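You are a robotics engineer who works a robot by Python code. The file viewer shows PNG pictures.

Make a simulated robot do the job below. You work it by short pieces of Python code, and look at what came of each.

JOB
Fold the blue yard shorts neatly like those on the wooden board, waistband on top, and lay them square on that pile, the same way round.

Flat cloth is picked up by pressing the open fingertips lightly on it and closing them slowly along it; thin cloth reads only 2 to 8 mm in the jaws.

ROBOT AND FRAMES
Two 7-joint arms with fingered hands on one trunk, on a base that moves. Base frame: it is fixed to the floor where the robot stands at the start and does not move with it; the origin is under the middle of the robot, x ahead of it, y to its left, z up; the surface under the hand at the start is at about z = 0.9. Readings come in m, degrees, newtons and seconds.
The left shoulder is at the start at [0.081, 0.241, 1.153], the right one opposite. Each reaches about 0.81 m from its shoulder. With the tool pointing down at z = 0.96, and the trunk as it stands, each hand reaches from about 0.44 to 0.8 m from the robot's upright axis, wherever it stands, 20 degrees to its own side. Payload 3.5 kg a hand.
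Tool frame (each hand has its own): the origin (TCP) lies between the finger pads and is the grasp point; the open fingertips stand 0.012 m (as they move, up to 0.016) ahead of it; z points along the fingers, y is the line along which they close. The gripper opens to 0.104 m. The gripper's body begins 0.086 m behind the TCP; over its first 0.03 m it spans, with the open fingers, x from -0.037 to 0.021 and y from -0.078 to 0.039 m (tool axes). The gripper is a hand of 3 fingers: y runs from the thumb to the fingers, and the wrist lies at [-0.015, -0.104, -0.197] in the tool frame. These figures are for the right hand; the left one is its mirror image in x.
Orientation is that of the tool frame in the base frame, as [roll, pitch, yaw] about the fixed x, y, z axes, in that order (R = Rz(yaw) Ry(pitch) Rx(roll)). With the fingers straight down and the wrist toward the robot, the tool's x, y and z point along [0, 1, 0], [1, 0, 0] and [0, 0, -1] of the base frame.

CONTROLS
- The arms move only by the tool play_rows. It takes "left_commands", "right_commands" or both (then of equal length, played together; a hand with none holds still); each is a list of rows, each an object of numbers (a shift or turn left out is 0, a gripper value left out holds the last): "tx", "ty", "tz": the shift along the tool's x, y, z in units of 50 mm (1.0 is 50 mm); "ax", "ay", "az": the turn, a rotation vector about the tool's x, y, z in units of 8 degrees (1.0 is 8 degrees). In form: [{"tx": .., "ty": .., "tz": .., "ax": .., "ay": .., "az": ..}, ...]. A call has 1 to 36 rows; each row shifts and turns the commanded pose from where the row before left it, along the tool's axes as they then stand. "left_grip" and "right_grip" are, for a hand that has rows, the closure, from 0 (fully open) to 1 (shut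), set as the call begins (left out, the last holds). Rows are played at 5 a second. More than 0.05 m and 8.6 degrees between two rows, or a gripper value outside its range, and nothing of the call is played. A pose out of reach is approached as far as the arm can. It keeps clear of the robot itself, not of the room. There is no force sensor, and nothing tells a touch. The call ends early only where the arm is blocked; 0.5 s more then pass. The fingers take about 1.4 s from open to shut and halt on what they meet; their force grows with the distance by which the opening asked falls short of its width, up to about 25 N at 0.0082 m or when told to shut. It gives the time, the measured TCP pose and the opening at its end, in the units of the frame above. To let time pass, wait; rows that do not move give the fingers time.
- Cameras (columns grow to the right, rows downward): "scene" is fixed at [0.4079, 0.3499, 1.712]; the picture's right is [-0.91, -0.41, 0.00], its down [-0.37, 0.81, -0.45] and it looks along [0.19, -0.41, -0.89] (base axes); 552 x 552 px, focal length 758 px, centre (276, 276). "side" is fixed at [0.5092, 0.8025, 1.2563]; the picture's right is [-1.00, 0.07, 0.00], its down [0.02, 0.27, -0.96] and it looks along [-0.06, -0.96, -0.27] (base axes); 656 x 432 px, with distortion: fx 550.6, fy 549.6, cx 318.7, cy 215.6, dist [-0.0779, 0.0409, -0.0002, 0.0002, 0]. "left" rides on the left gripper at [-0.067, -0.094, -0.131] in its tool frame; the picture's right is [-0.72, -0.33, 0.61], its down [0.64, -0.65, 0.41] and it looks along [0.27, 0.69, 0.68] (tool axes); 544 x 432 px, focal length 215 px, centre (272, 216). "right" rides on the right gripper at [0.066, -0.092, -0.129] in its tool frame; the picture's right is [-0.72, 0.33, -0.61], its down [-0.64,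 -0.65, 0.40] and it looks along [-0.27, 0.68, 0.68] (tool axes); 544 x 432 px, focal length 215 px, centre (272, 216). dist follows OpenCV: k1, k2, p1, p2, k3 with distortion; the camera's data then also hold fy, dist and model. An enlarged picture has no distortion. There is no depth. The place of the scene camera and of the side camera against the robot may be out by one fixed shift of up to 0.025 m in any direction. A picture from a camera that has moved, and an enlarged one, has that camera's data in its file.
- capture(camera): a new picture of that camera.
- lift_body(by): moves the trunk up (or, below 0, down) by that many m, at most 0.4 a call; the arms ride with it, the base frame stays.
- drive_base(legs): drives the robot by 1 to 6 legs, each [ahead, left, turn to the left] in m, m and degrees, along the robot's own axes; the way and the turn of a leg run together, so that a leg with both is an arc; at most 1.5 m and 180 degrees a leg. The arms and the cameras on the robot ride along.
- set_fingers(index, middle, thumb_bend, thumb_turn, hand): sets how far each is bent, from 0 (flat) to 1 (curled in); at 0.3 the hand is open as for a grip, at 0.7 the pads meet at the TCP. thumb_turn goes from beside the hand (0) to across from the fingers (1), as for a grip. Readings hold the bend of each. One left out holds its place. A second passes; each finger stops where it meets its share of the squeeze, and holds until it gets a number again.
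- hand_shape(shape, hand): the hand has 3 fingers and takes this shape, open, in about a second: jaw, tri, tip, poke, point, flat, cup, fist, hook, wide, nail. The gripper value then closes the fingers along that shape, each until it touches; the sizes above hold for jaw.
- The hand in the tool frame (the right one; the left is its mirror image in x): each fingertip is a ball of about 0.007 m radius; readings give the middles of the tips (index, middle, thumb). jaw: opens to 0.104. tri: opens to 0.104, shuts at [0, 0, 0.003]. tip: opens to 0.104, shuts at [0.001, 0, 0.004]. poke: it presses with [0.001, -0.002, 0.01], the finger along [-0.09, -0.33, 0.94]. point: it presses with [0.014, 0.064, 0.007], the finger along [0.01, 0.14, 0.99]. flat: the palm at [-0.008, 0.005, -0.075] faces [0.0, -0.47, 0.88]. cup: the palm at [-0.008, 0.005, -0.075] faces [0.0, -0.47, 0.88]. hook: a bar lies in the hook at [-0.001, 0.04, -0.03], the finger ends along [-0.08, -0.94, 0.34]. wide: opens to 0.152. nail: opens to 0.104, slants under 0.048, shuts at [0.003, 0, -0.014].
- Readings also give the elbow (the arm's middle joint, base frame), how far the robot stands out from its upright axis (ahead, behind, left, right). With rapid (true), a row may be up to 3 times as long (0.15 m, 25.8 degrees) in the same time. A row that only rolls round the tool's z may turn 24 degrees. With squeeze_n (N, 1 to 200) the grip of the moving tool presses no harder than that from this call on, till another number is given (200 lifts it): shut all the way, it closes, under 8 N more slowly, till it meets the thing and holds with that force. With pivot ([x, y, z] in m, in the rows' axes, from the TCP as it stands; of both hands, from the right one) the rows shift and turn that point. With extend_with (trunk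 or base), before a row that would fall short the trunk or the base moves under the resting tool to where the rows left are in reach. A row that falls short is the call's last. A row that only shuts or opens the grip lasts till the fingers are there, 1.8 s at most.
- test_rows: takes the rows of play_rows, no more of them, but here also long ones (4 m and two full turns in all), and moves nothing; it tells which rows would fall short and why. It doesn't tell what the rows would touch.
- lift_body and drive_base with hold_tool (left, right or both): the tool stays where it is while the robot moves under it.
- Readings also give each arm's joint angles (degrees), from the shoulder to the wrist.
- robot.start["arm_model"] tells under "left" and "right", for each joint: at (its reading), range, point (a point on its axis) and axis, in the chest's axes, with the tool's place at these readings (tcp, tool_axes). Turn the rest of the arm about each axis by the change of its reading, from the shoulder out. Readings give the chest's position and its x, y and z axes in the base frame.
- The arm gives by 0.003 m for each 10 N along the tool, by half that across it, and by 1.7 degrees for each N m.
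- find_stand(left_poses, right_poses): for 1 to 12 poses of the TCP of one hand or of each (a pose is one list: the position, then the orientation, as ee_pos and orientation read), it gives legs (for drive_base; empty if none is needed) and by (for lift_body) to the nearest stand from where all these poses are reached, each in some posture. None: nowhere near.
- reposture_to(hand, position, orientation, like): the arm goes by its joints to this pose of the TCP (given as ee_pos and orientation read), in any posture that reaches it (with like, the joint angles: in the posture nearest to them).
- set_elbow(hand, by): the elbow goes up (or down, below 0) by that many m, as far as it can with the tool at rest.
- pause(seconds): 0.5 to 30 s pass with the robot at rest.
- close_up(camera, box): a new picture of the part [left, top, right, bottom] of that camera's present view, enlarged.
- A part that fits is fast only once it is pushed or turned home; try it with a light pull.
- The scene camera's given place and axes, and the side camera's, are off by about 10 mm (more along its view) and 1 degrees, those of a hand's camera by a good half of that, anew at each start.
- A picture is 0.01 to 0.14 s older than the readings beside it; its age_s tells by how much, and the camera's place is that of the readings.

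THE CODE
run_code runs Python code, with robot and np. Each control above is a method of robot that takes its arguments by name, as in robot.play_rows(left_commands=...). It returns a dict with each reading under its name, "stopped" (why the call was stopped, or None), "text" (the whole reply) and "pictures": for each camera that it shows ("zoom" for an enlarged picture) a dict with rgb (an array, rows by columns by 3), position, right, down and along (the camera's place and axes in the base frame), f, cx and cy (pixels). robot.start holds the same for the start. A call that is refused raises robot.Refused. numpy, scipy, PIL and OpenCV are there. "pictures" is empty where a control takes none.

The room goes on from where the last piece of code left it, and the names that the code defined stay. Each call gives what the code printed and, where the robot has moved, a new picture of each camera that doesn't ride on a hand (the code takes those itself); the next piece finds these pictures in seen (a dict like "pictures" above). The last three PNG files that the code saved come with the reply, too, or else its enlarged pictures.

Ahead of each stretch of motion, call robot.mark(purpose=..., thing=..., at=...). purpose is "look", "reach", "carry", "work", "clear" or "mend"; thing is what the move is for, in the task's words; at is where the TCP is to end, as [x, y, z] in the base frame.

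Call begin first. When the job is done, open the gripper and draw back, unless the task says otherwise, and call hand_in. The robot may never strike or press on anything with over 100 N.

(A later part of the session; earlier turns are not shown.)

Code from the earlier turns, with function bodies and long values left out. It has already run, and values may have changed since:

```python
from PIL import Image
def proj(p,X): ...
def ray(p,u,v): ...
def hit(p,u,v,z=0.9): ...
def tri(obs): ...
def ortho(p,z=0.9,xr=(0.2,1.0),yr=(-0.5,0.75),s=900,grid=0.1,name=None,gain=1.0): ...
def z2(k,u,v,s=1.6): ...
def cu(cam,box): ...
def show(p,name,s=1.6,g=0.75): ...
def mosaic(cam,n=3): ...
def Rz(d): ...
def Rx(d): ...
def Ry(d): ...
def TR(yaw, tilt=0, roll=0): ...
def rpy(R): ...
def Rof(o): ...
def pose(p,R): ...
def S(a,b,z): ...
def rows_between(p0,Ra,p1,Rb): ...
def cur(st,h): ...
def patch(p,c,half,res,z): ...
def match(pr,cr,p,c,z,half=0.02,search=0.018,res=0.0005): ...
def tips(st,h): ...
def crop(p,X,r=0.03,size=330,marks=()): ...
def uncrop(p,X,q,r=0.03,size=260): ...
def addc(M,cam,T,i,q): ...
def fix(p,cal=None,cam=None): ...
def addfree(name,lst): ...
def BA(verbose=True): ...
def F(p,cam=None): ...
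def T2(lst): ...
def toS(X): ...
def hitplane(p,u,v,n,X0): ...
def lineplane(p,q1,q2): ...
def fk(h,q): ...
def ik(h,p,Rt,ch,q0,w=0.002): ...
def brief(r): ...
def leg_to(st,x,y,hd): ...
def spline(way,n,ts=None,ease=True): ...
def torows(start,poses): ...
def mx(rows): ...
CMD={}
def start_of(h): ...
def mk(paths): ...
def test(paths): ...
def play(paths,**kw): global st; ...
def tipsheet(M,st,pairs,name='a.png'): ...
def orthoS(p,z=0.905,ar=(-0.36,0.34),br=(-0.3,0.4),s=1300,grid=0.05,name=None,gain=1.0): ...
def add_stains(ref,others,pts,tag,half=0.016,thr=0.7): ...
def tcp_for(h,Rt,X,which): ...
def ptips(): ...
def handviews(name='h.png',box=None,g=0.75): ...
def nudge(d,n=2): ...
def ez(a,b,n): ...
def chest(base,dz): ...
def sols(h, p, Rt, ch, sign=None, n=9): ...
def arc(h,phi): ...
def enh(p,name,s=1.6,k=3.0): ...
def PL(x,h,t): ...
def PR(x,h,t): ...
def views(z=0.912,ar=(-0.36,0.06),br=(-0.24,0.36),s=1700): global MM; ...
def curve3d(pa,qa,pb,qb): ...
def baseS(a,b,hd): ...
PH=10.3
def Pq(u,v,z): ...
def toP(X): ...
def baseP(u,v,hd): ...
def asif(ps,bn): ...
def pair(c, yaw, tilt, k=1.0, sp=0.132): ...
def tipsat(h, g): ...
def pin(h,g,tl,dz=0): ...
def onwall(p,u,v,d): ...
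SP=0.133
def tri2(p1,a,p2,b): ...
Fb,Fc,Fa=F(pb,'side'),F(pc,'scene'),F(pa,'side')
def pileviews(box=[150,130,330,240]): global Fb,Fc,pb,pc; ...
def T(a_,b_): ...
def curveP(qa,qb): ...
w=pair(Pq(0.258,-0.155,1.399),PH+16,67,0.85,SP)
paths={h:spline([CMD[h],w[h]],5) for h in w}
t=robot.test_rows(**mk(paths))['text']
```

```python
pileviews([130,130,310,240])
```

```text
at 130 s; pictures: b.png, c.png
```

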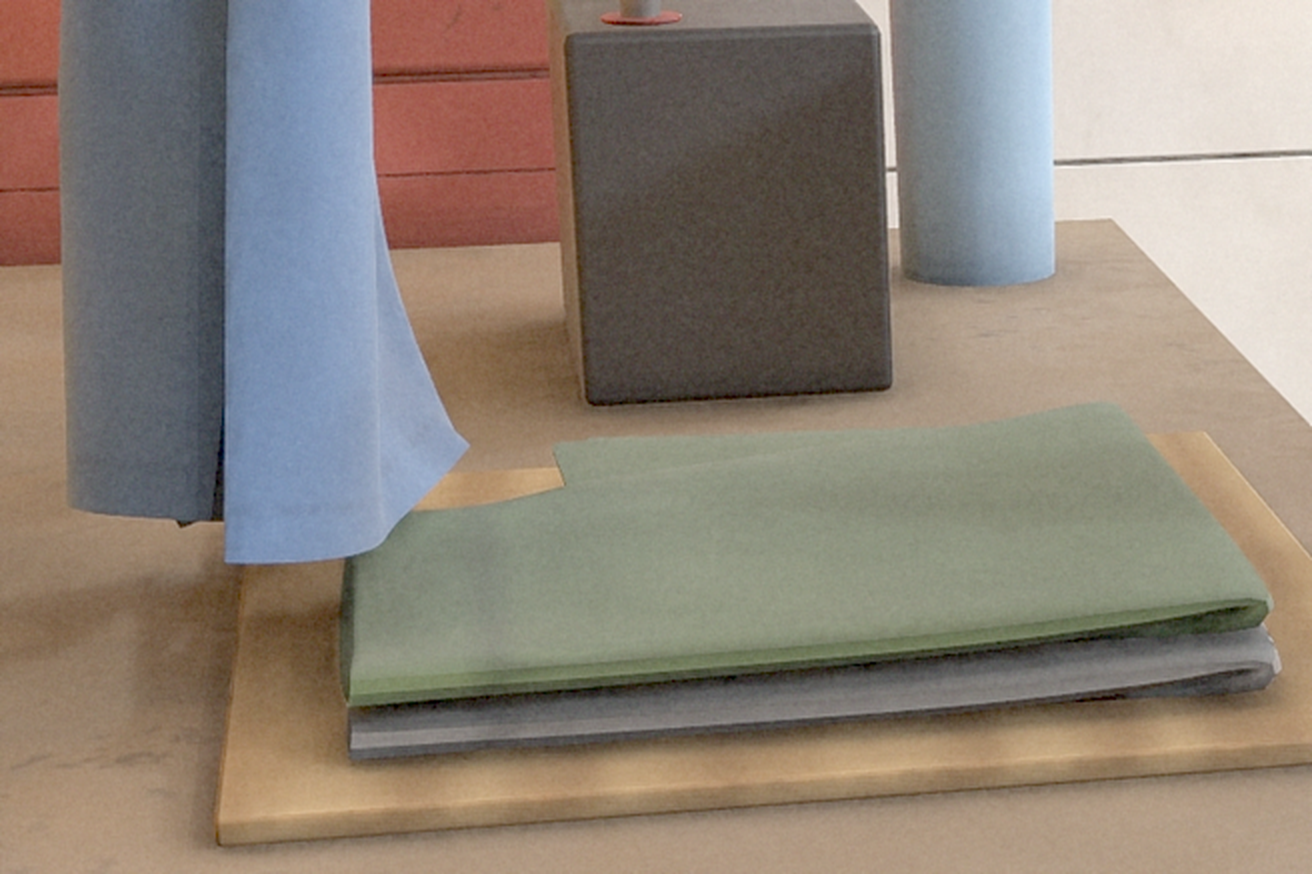

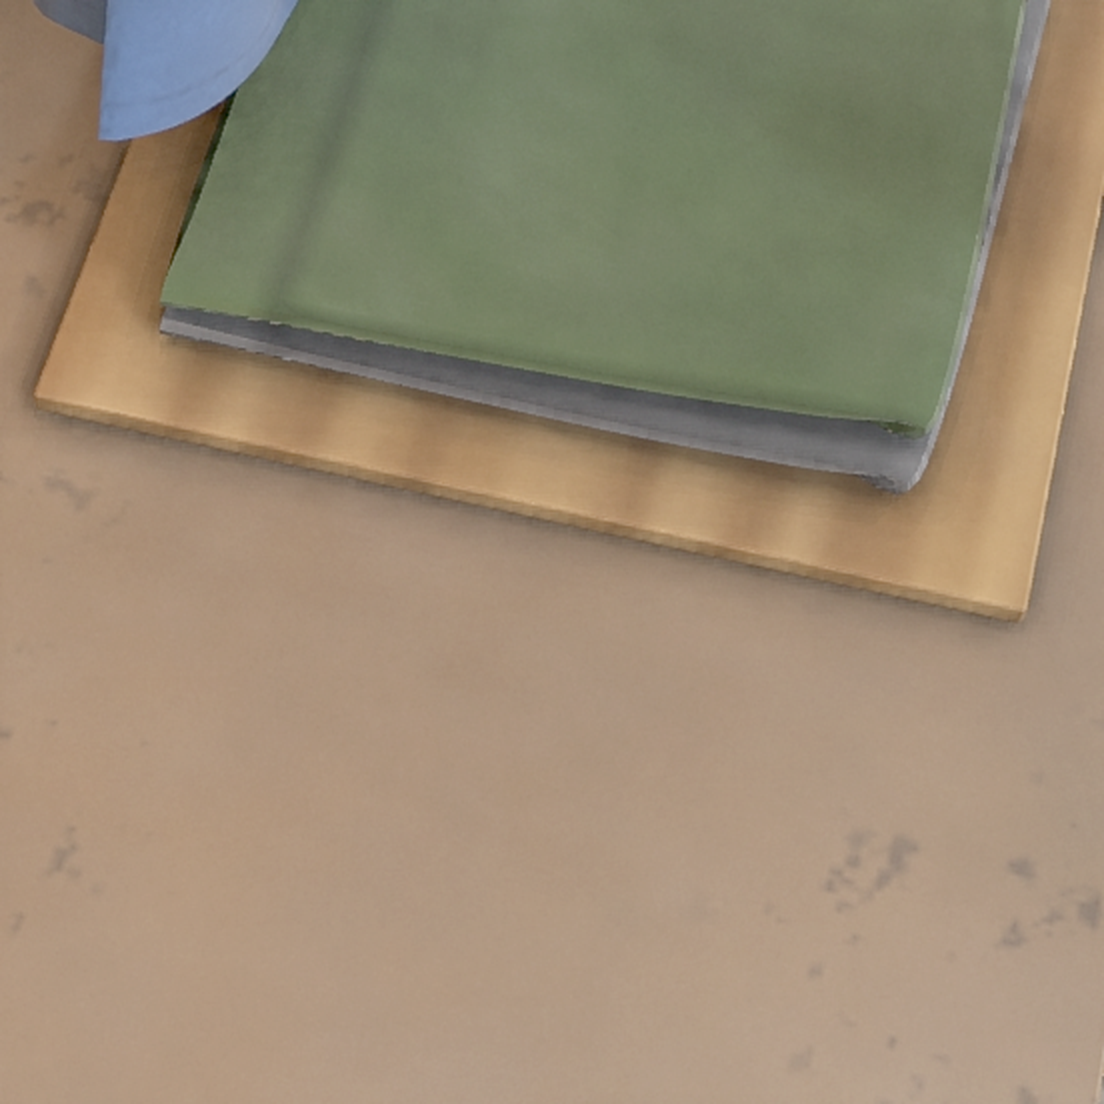

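```python
show(cu('side',[130,160,215,217]),'a.png',s=2,g=0.5)
show(cu('side',[60,0,380,215]),'b.png',s=2,g=0.5)
T((225,562),(99,139))
for z in (0.915,0.93,0.94,0.95): print(z,toP(hit(Fb,468/2,446/2,z)).round(3))
D=[pair(Pq(0.225,-0.153,1.392),PH+8,65,0.85,SP),pair(Pq(0.17,-0.15,1.365),PH+3,60,0.85,SP),pair(Pq(0.10,-0.14,1.325),PH,50,0.85,SP),pair(Pq(0.0,-0.10,1.25),PH,30,0.85,SP),pair(Pq(0.0,-0.083,1.18),PH,10,0.85,SP),pair(Pq(0.13,-0.083,1.07),PH,0,0.85,SP),pair(Pq(0.235,-0.083,0.96),PH,-3,0.85,SP)]
test({h:spline([CMD[h]]+[d[h] for d in D],30,ease=False) for h in('left','right')})
```

```text
[ 0.2962 -0.0266  0.9621] 0.0009
0.915 [ 0.224 -0.353  0.915]
0.93 [ 0.225 -0.289  0.93 ]
0.94 [ 0.225 -0.247  0.94 ]
0.95 [ 0.226 -0.205  0.95 ]
{'left_commands': (np.float64(0.0478), np.float64(4.7)), 'right_commands': (np.float64(0.0478), np.float64(4.7))}
every row is in reach
left fingertips at the last pose, as now bent (base frame): [[0.725, -0.294, 0.958], [0.724, -0.276, 0.954], [0.711, -0.286, 0.96]]
right fingertips at the last pose, as now bent (base frame): [[0.749, -0.407, 0.959], [0.745, -0.427, 0.955], [0.736, -0.413, 0.96]]
at 130 s; pictures: scene, side, a.png, b.png
```

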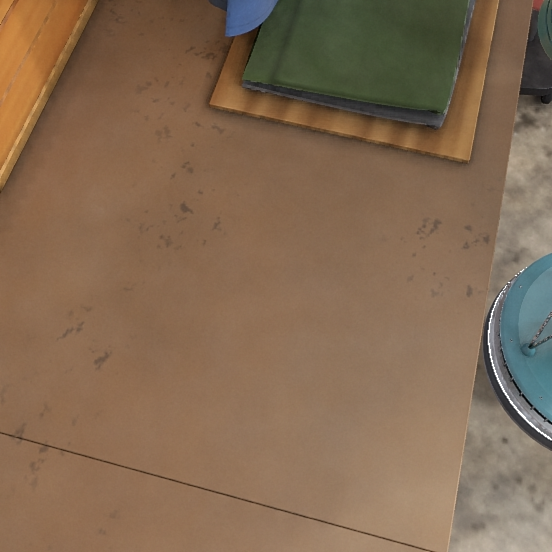

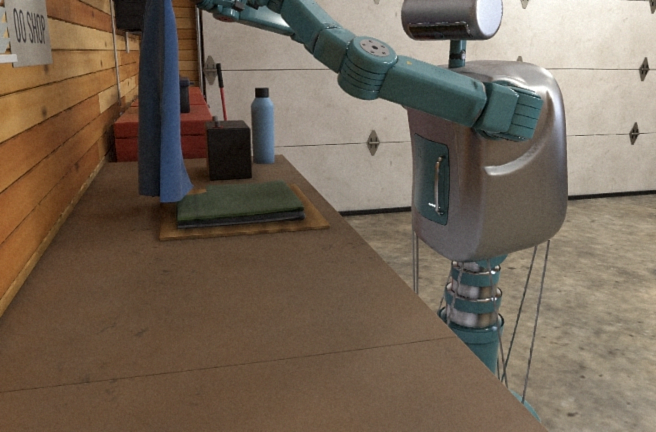

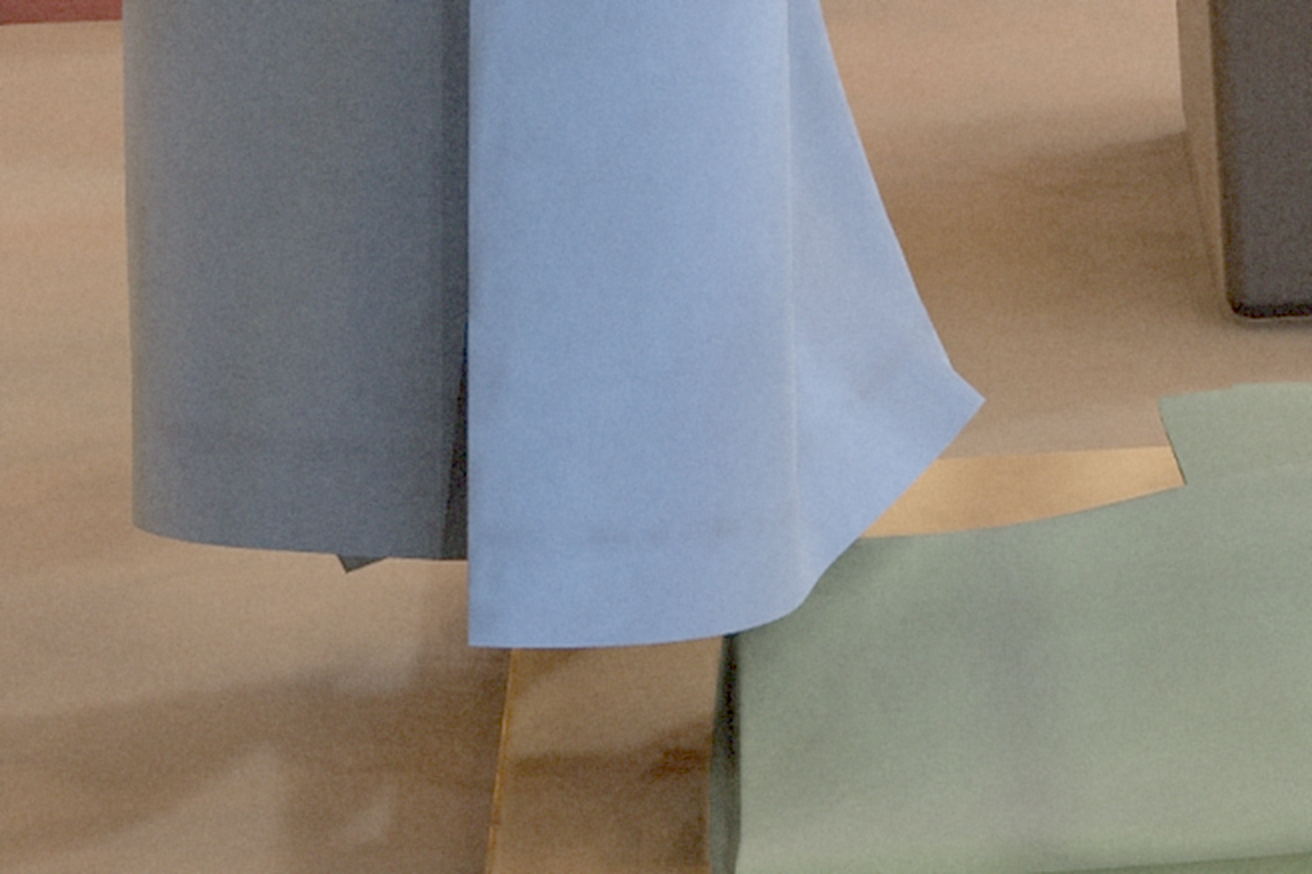

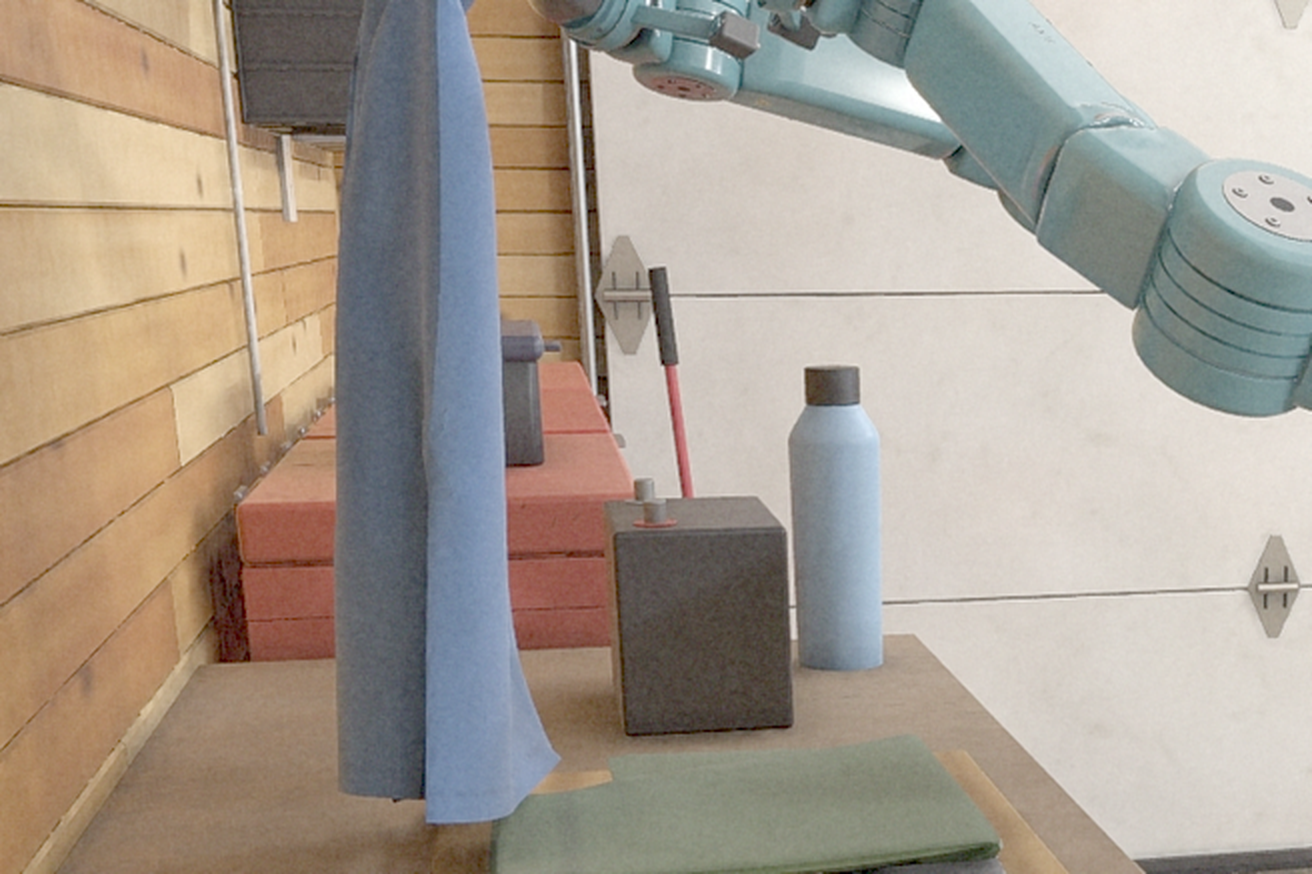

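```python
D=[pair(Pq(0.225,-0.153,1.389),PH+10,65,0.85,SP),pair(Pq(0.16,-0.15,1.370),PH+4,60,0.85,SP),pair(Pq(0.09,-0.143,1.338),PH+1,52,0.85,SP)]
paths={h:spline([CMD[h]]+[d[h] for d in D],11,ts=[0,0.22,0.6,1]) for h in('left','right')}
t=robot.test_rows(**mk(paths))['text']; print(t.split('\n')[0])
if 'every row' in t:
    robot.mark(purpose='carry',thing='blue yard shorts: lay the legs on the pile',at=[round(float(x),3) for x in D[-1]['left'][0]])
    play(paths); pileviews([140,120,320,240])
```

```text
every row is in reach
left off (a,b,z mm) [-0.5 -0.5 -0.1] deg 0.31
right off (a,b,z mm) [-0.8  1.3  0.1] deg 0.37
t 133.6 stopped None base [0.0256, -0.4775, 8.7] chest [0.0914, -0.464, 1.1525]
  left S [-0.1426 -0.5174  1.3379] [127.3, 6.4, 91.3] w 0.0019 bend [0.7, 0.69, 0.69, 1.0] q [107.0, 12.5, -51.2, 107.4, 18.2, -95.8, 60.9] elb [0.359, -0.135, 1.203]
  right S [-0.1459 -0.6485  1.3381] [125.8, -12.8, 121.9] w 0.0 bend [0.68, 0.72, 0.71, 1.0] q [142.6, 50.8, -97.7, 114.1, -133.6, 43.4, -93.6] elb [0.337, -0.888, 1.29]
at 134 s; pictures: scene, side, b.png, c.png
```

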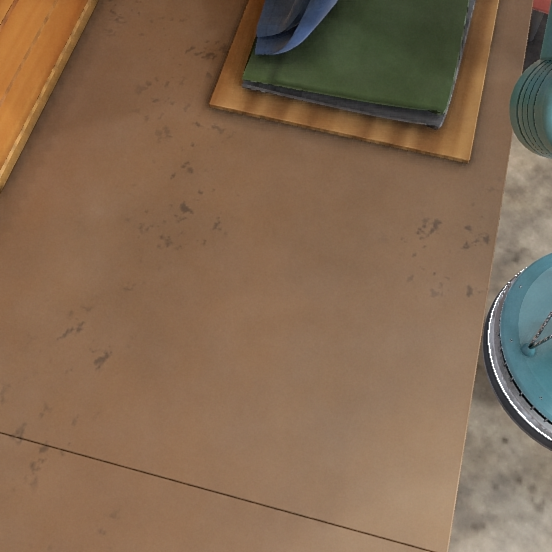

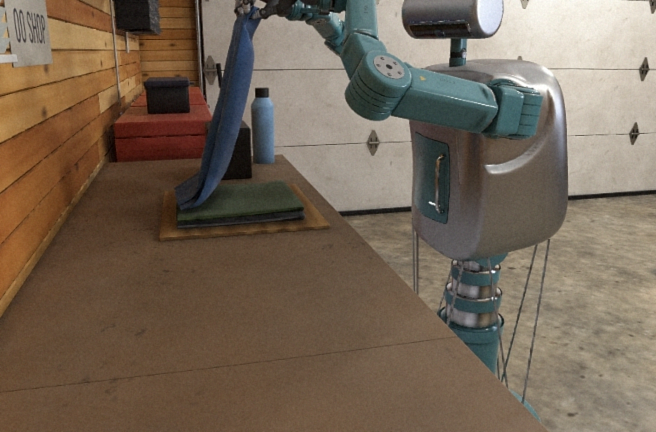

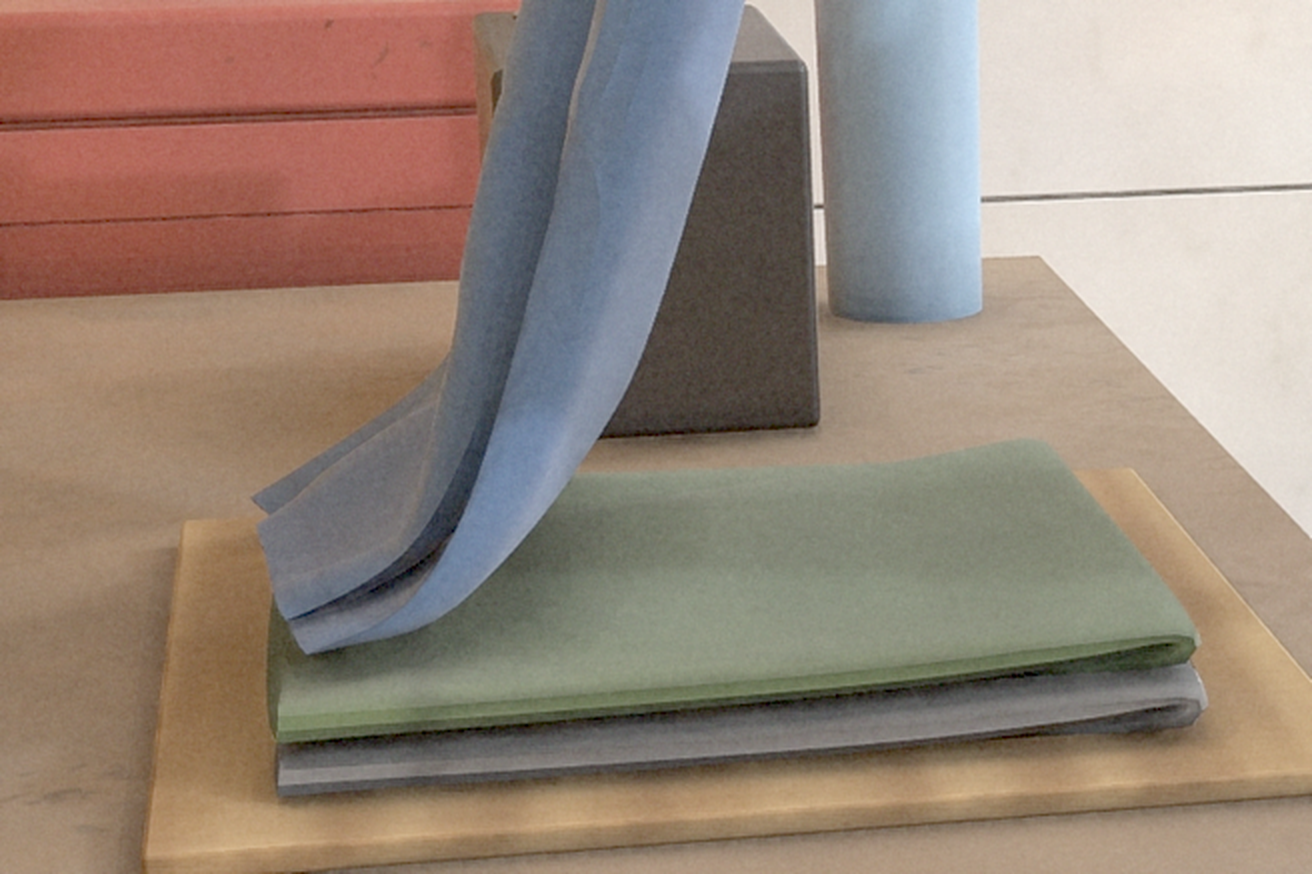

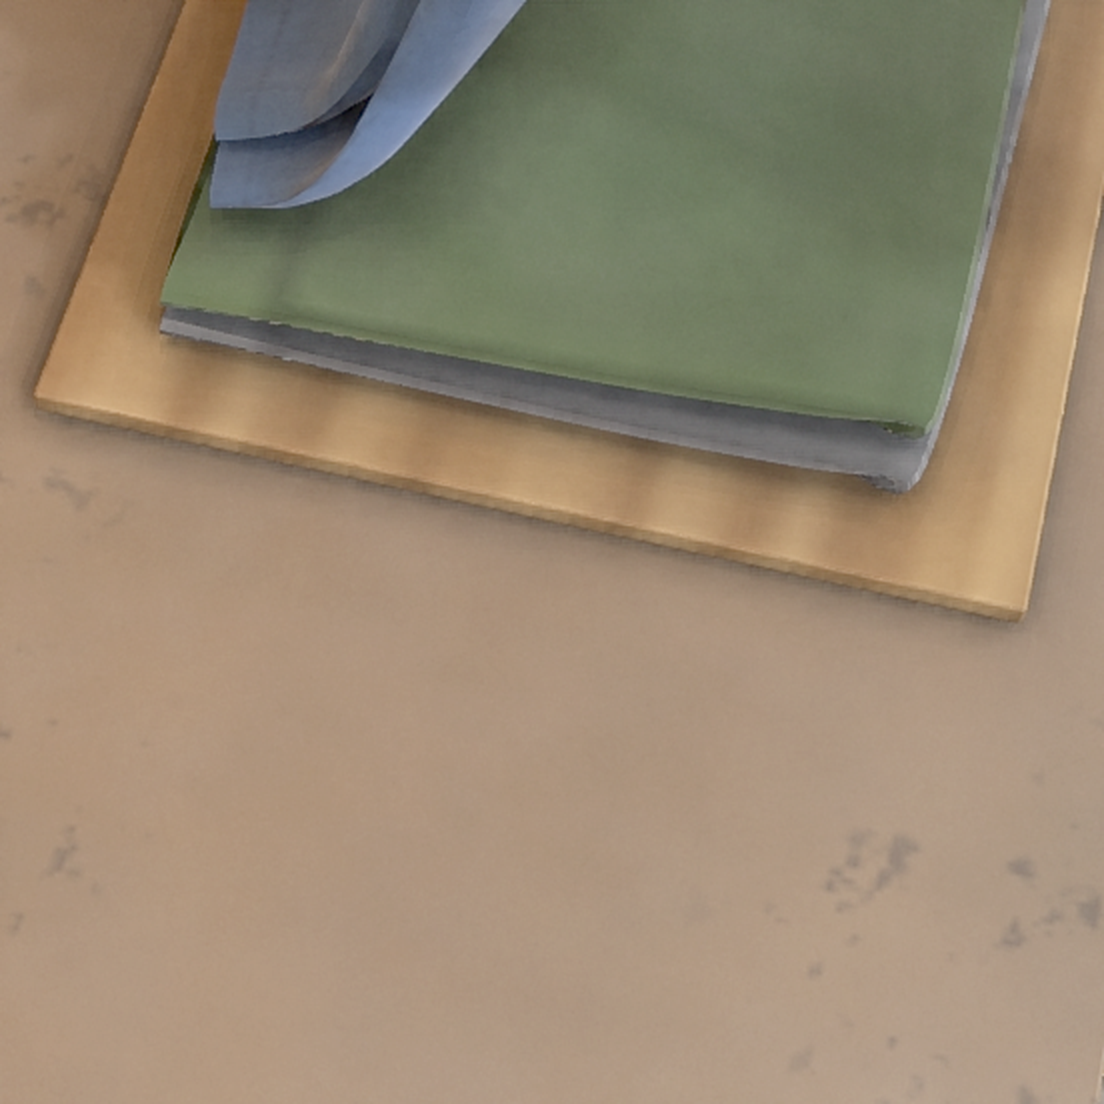

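```python
T((307,654),(210,207)); T((287,621),(215,141))
for z in (0.93,0.94,0.95): print(z,toP(hit(Fb,251/2,498/2,z)).round(3),toP(hit(Fb,258/2,526/2,z)).round(3))
show(cu('side',[165,160,240,210]),'a.png',s=2,g=0.5)
pl_=robot.capture(camera='left')['pictures']['left']; pr_=robot.capture(camera='right')['pictures']['right']
Image.fromarray((255*(np.hstack([pl_['rgb'],pr_['rgb']])/255.)**0.7).astype(np.uint8)).resize((1632,648)).save('b.png')
```

```text
[ 0.2553 -0.0228  0.9442] 0.0005
[ 0.2608 -0.0499  0.947 ] 0.0007
0.93 [ 0.274 -0.279  0.93 ] [ 0.271 -0.237  0.93 ]
0.94 [ 0.273 -0.237  0.94 ] [ 0.27  -0.197  0.94 ]
0.95 [ 0.272 -0.195  0.95 ] [ 0.269 -0.156  0.95 ]
at 134 s; pictures: a.png, b.png
```

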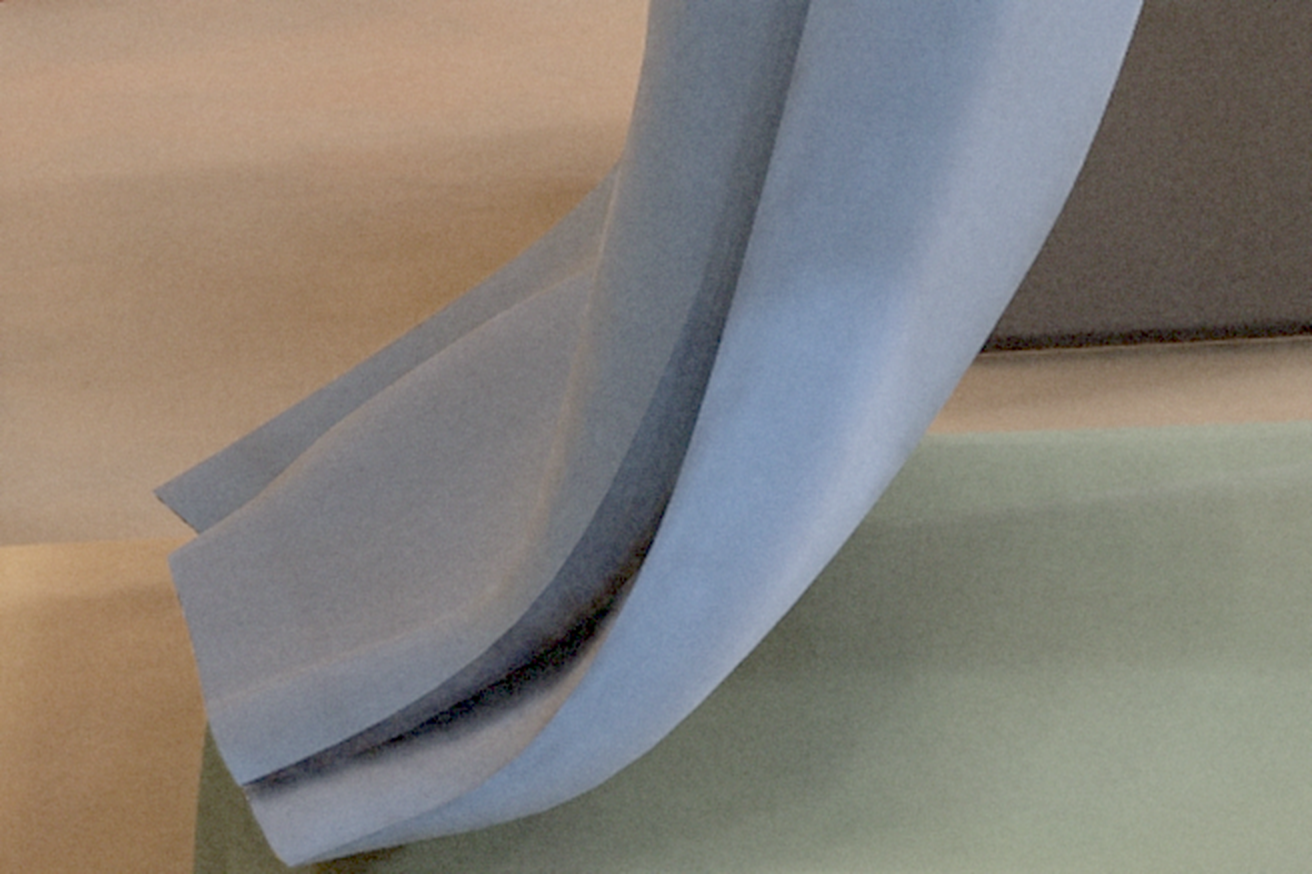

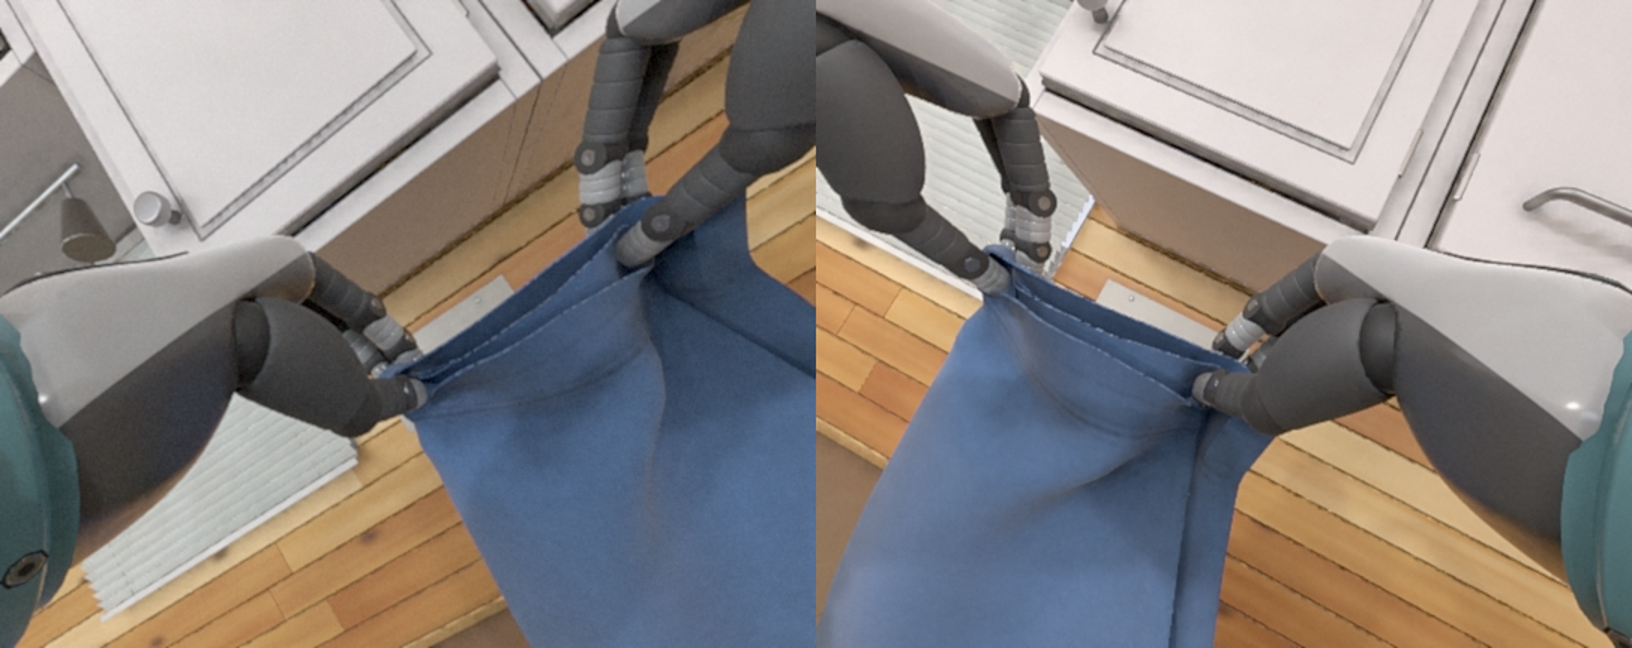

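```python
w=pair(Pq(0.005,-0.10,1.303),PH,40,0.85,SP)
paths={h:spline([CMD[h],w[h]],6) for h in w}
t=robot.test_rows(**mk(paths))['text']; print(t.split('\n')[0])
if 'every row' in t:
    robot.mark(purpose='carry',thing='blue yard shorts: lay the legs on the pile',at=[round(float(x),3) for x in w['left'][0]])
    play(paths); pileviews([140,120,320,240])
```

```text
every row is in reach
left off (a,b,z mm) [-0.1  0.2  0.1] deg 0.24
right off (a,b,z mm) [-0.1  1.   0. ] deg 0.3
t 136.0 stopped None base [0.0256, -0.4775, 8.7] chest [0.0912, -0.4641, 1.1539]
  left S [-0.2242 -0.4703  1.3031] [139.6, 7.7, 91.7] w 0.0019 bend [0.7, 0.69, 0.69, 1.0] q [110.6, 19.6, -46.4, 122.4, 39.7, -112.7, 69.2] elb [0.341, -0.1, 1.224]
  right S [-0.2295 -0.6024  1.303 ] [137.7, -16.1, 118.1] w 0.0 bend [0.68, 0.72, 0.71, 1.0] q [151.2, 47.6, -96.1, 126.1, -117.7, 58.8, -86.8] elb [0.319, -0.878, 1.324]
at 136 s; pictures: scene, side, b.png, c.png
```

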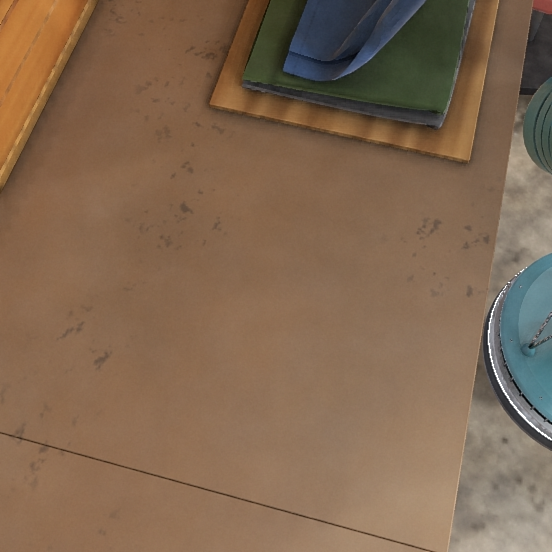

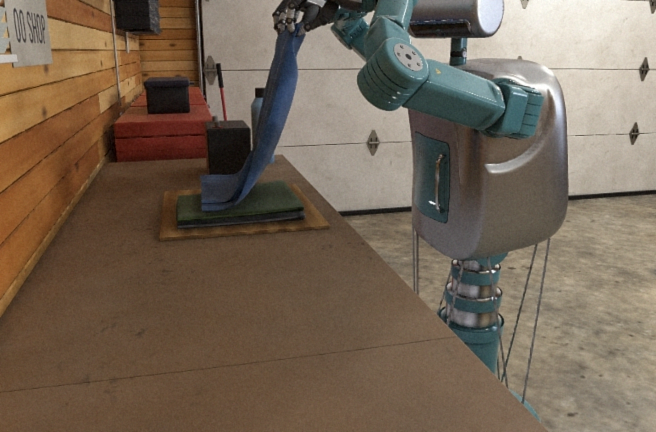

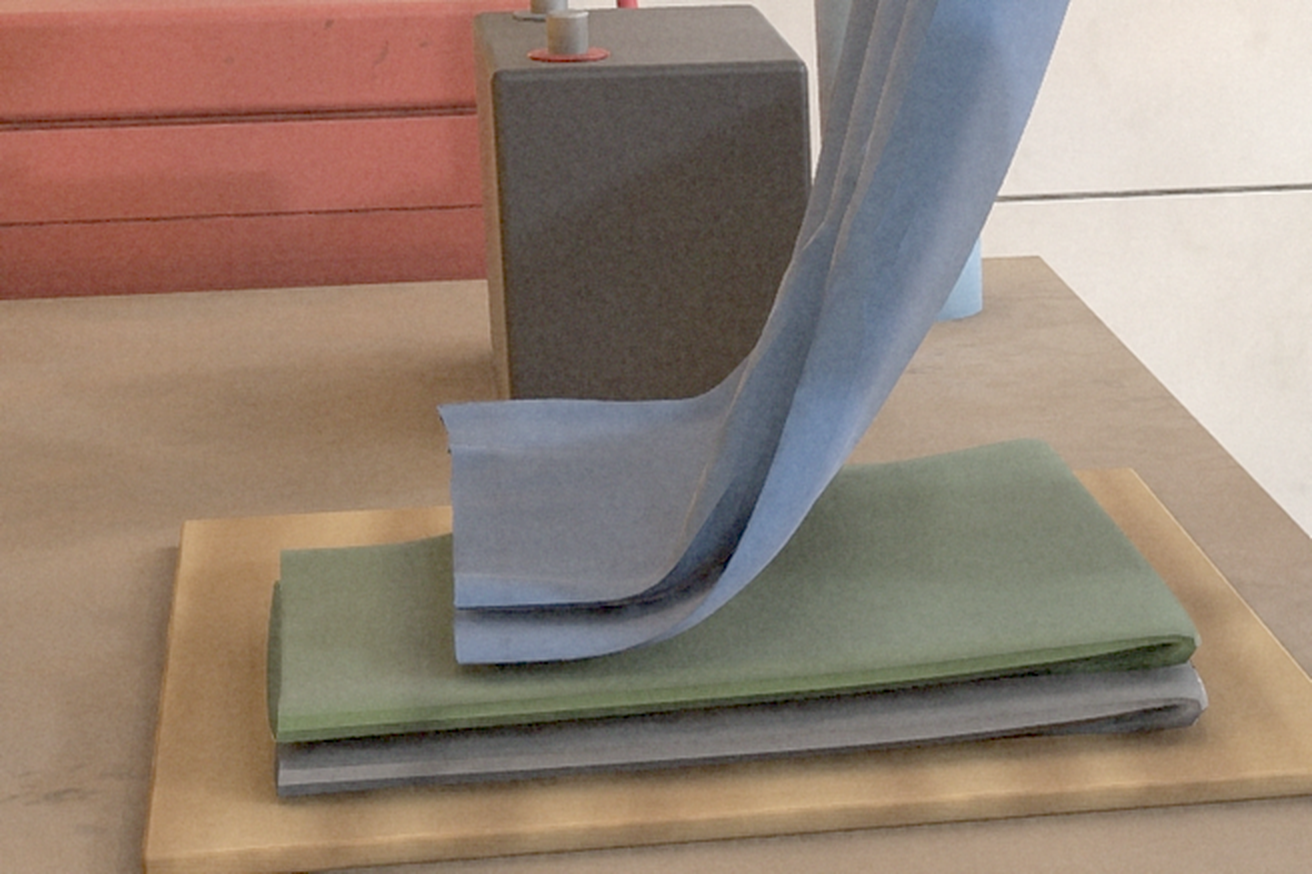

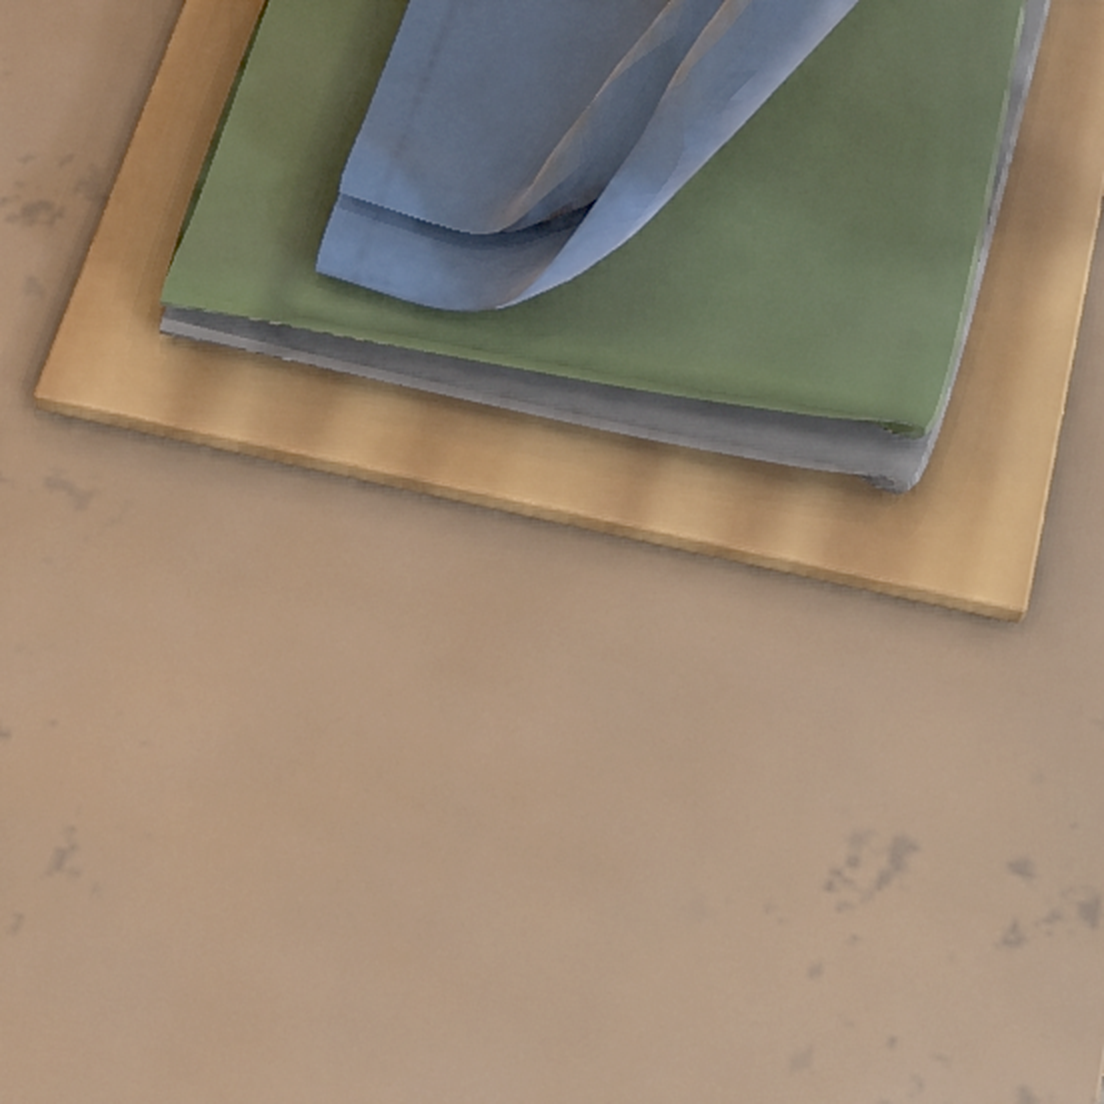

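```python
T((457,662),(316,271)); T((455,606),(339,192))
for z in (0.94,0.95,0.96,0.97): print(z,toP(hit(Fb,438/2,407/2,z)).round(3),toP(hit(Fb,452/2,450/2,z)).round(3))
show(cu('side',[190,155,265,205]),'a.png',s=2,g=0.5)
show(cu('side',[130,0,460,220]),'c.png',s=2,g=0.55)
pl_=mosaic('left',2); pr_=mosaic('right',2)
Image.fromarray((255*(np.hstack([pl_['rgb'],pr_['rgb']])/255.)**0.7).astype(np.uint8)).resize((1632,648)).save('b.png')
```

```text
[ 0.2132 -0.0051  0.9437] 0.0005
[ 0.2123 -0.0334  0.9528] 0.0001
0.94 [ 0.207 -0.365  0.94 ] [ 0.204 -0.293  0.94 ]
0.95 [ 0.208 -0.319  0.95 ] [ 0.205 -0.249  0.95 ]
0.96 [ 0.209 -0.273  0.96 ] [ 0.206 -0.205  0.96 ]
0.97 [ 0.21  -0.227  0.97 ] [ 0.207 -0.162  0.97 ]
at 137 s; pictures: a.png, c.png, b.png
```

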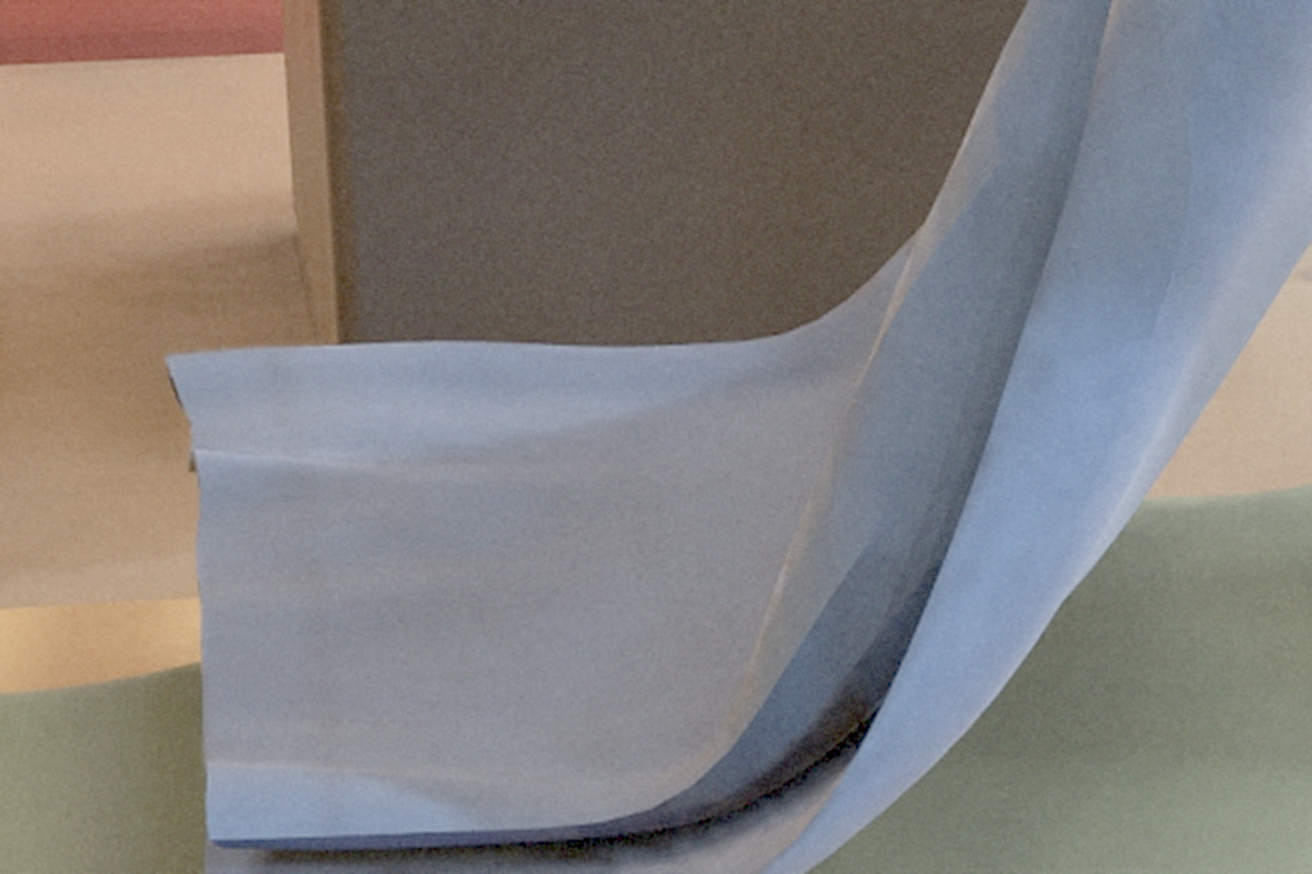

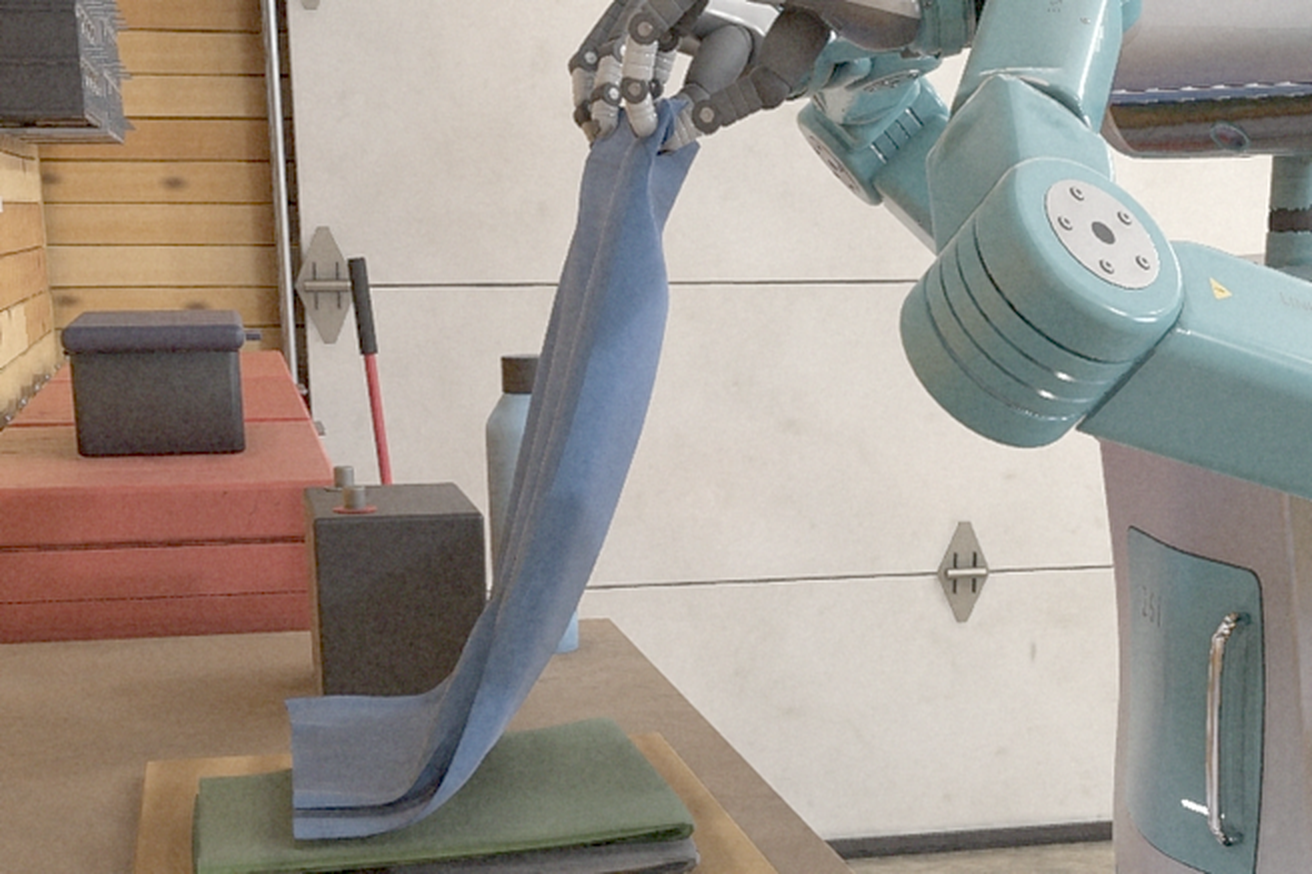

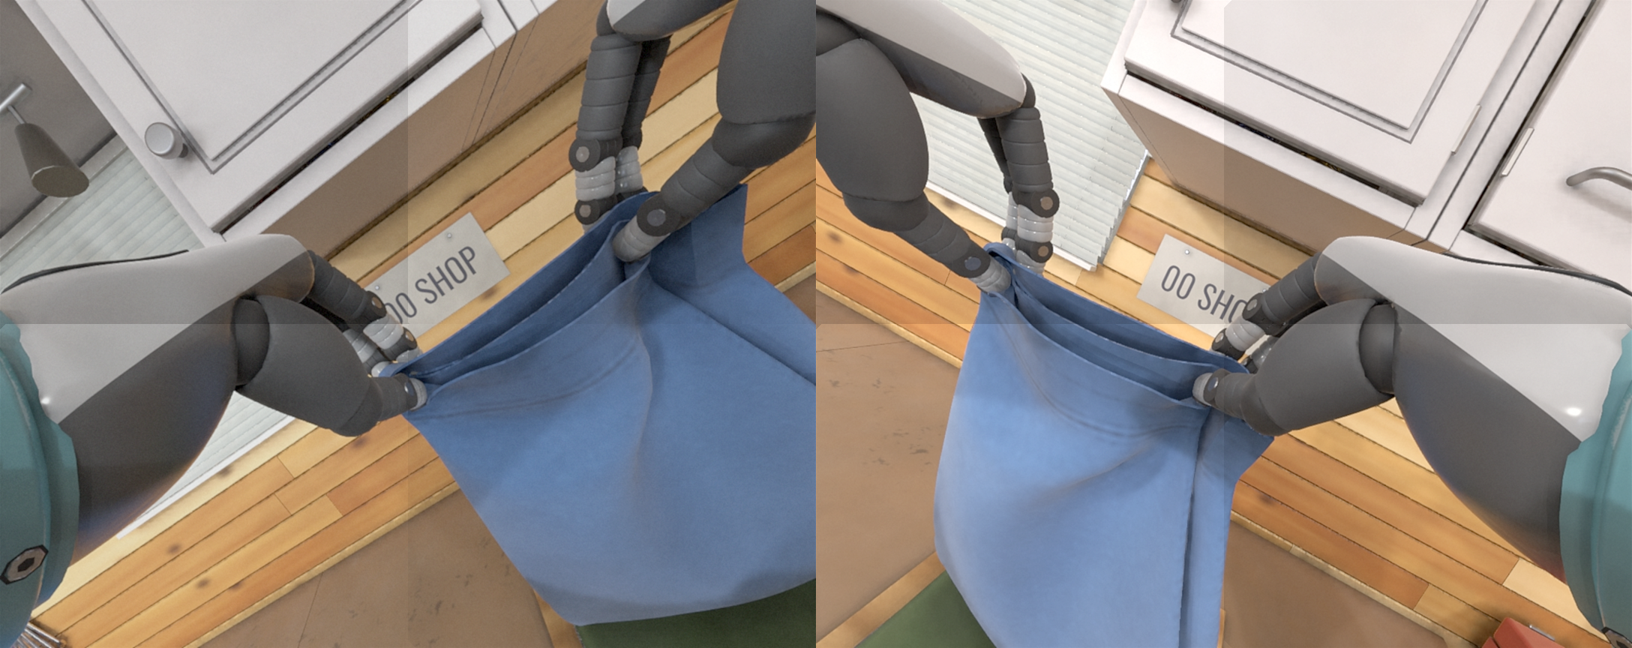

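```python
D=[pair(Pq(-0.003,-0.09,1.25),PH,24,0.85,SP),pair(Pq(0.008,-0.082,1.19),PH,11,0.85,SP),pair(Pq(0.06,-0.08,1.135),PH,3,0.85,SP),pair(Pq(0.125,-0.08,1.075),PH,-3,0.85,SP)]
paths={h:spline([CMD[h]]+[d[h] for d in D],14,ts=[0,0.22,0.46,0.72,1]) for h in('left','right')}
k=mk(paths); t=robot.test_rows(**k)['text']; print(t.split('\n')[0],{h:mx(v) for h,v in k.items()})
if 'every row' in t:
    robot.mark(purpose='work',thing='fold the waist part of the blue yard shorts over the legs',at=[round(float(x),3) for x in D[-1]['left'][0]])
    play(paths); pileviews([150,110,340,240])
```

```text
every row is in reach {'left_commands': (np.float64(0.0274), np.float64(5.1)), 'right_commands': (np.float64(0.0274), np.float64(5.1))}
left off (a,b,z mm) [-0.1 -0.1  0.5] deg 0.26
right off (a,b,z mm) [ 0.4  0.7 -0.1] deg 0.41
t 140.3 stopped None base [0.0256, -0.4775, 8.7] chest [0.091, -0.4641, 1.1533]
  left S [-0.1036 -0.4555  1.0755] [-177.1, 10.2, 98.8] w 0.0014 bend [0.7, 0.7, 0.69, 1.0] q [101.9, 26.2, -69.4, 89.2, 65.6, -86.9, 62.5] elb [0.336, -0.073, 1.169]
  right S [-0.1084 -0.5875  1.0749] [-177.2, -21.2, 102.9] w 0.0 bend [0.68, 0.72, 0.71, 1.0] q [124.2, 28.9, -104.9, 88.3, -88.0, 52.8, -114.6] elb [0.419, -0.78, 1.257]
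at 141 s; pictures: scene, side, b.png, c.png
```

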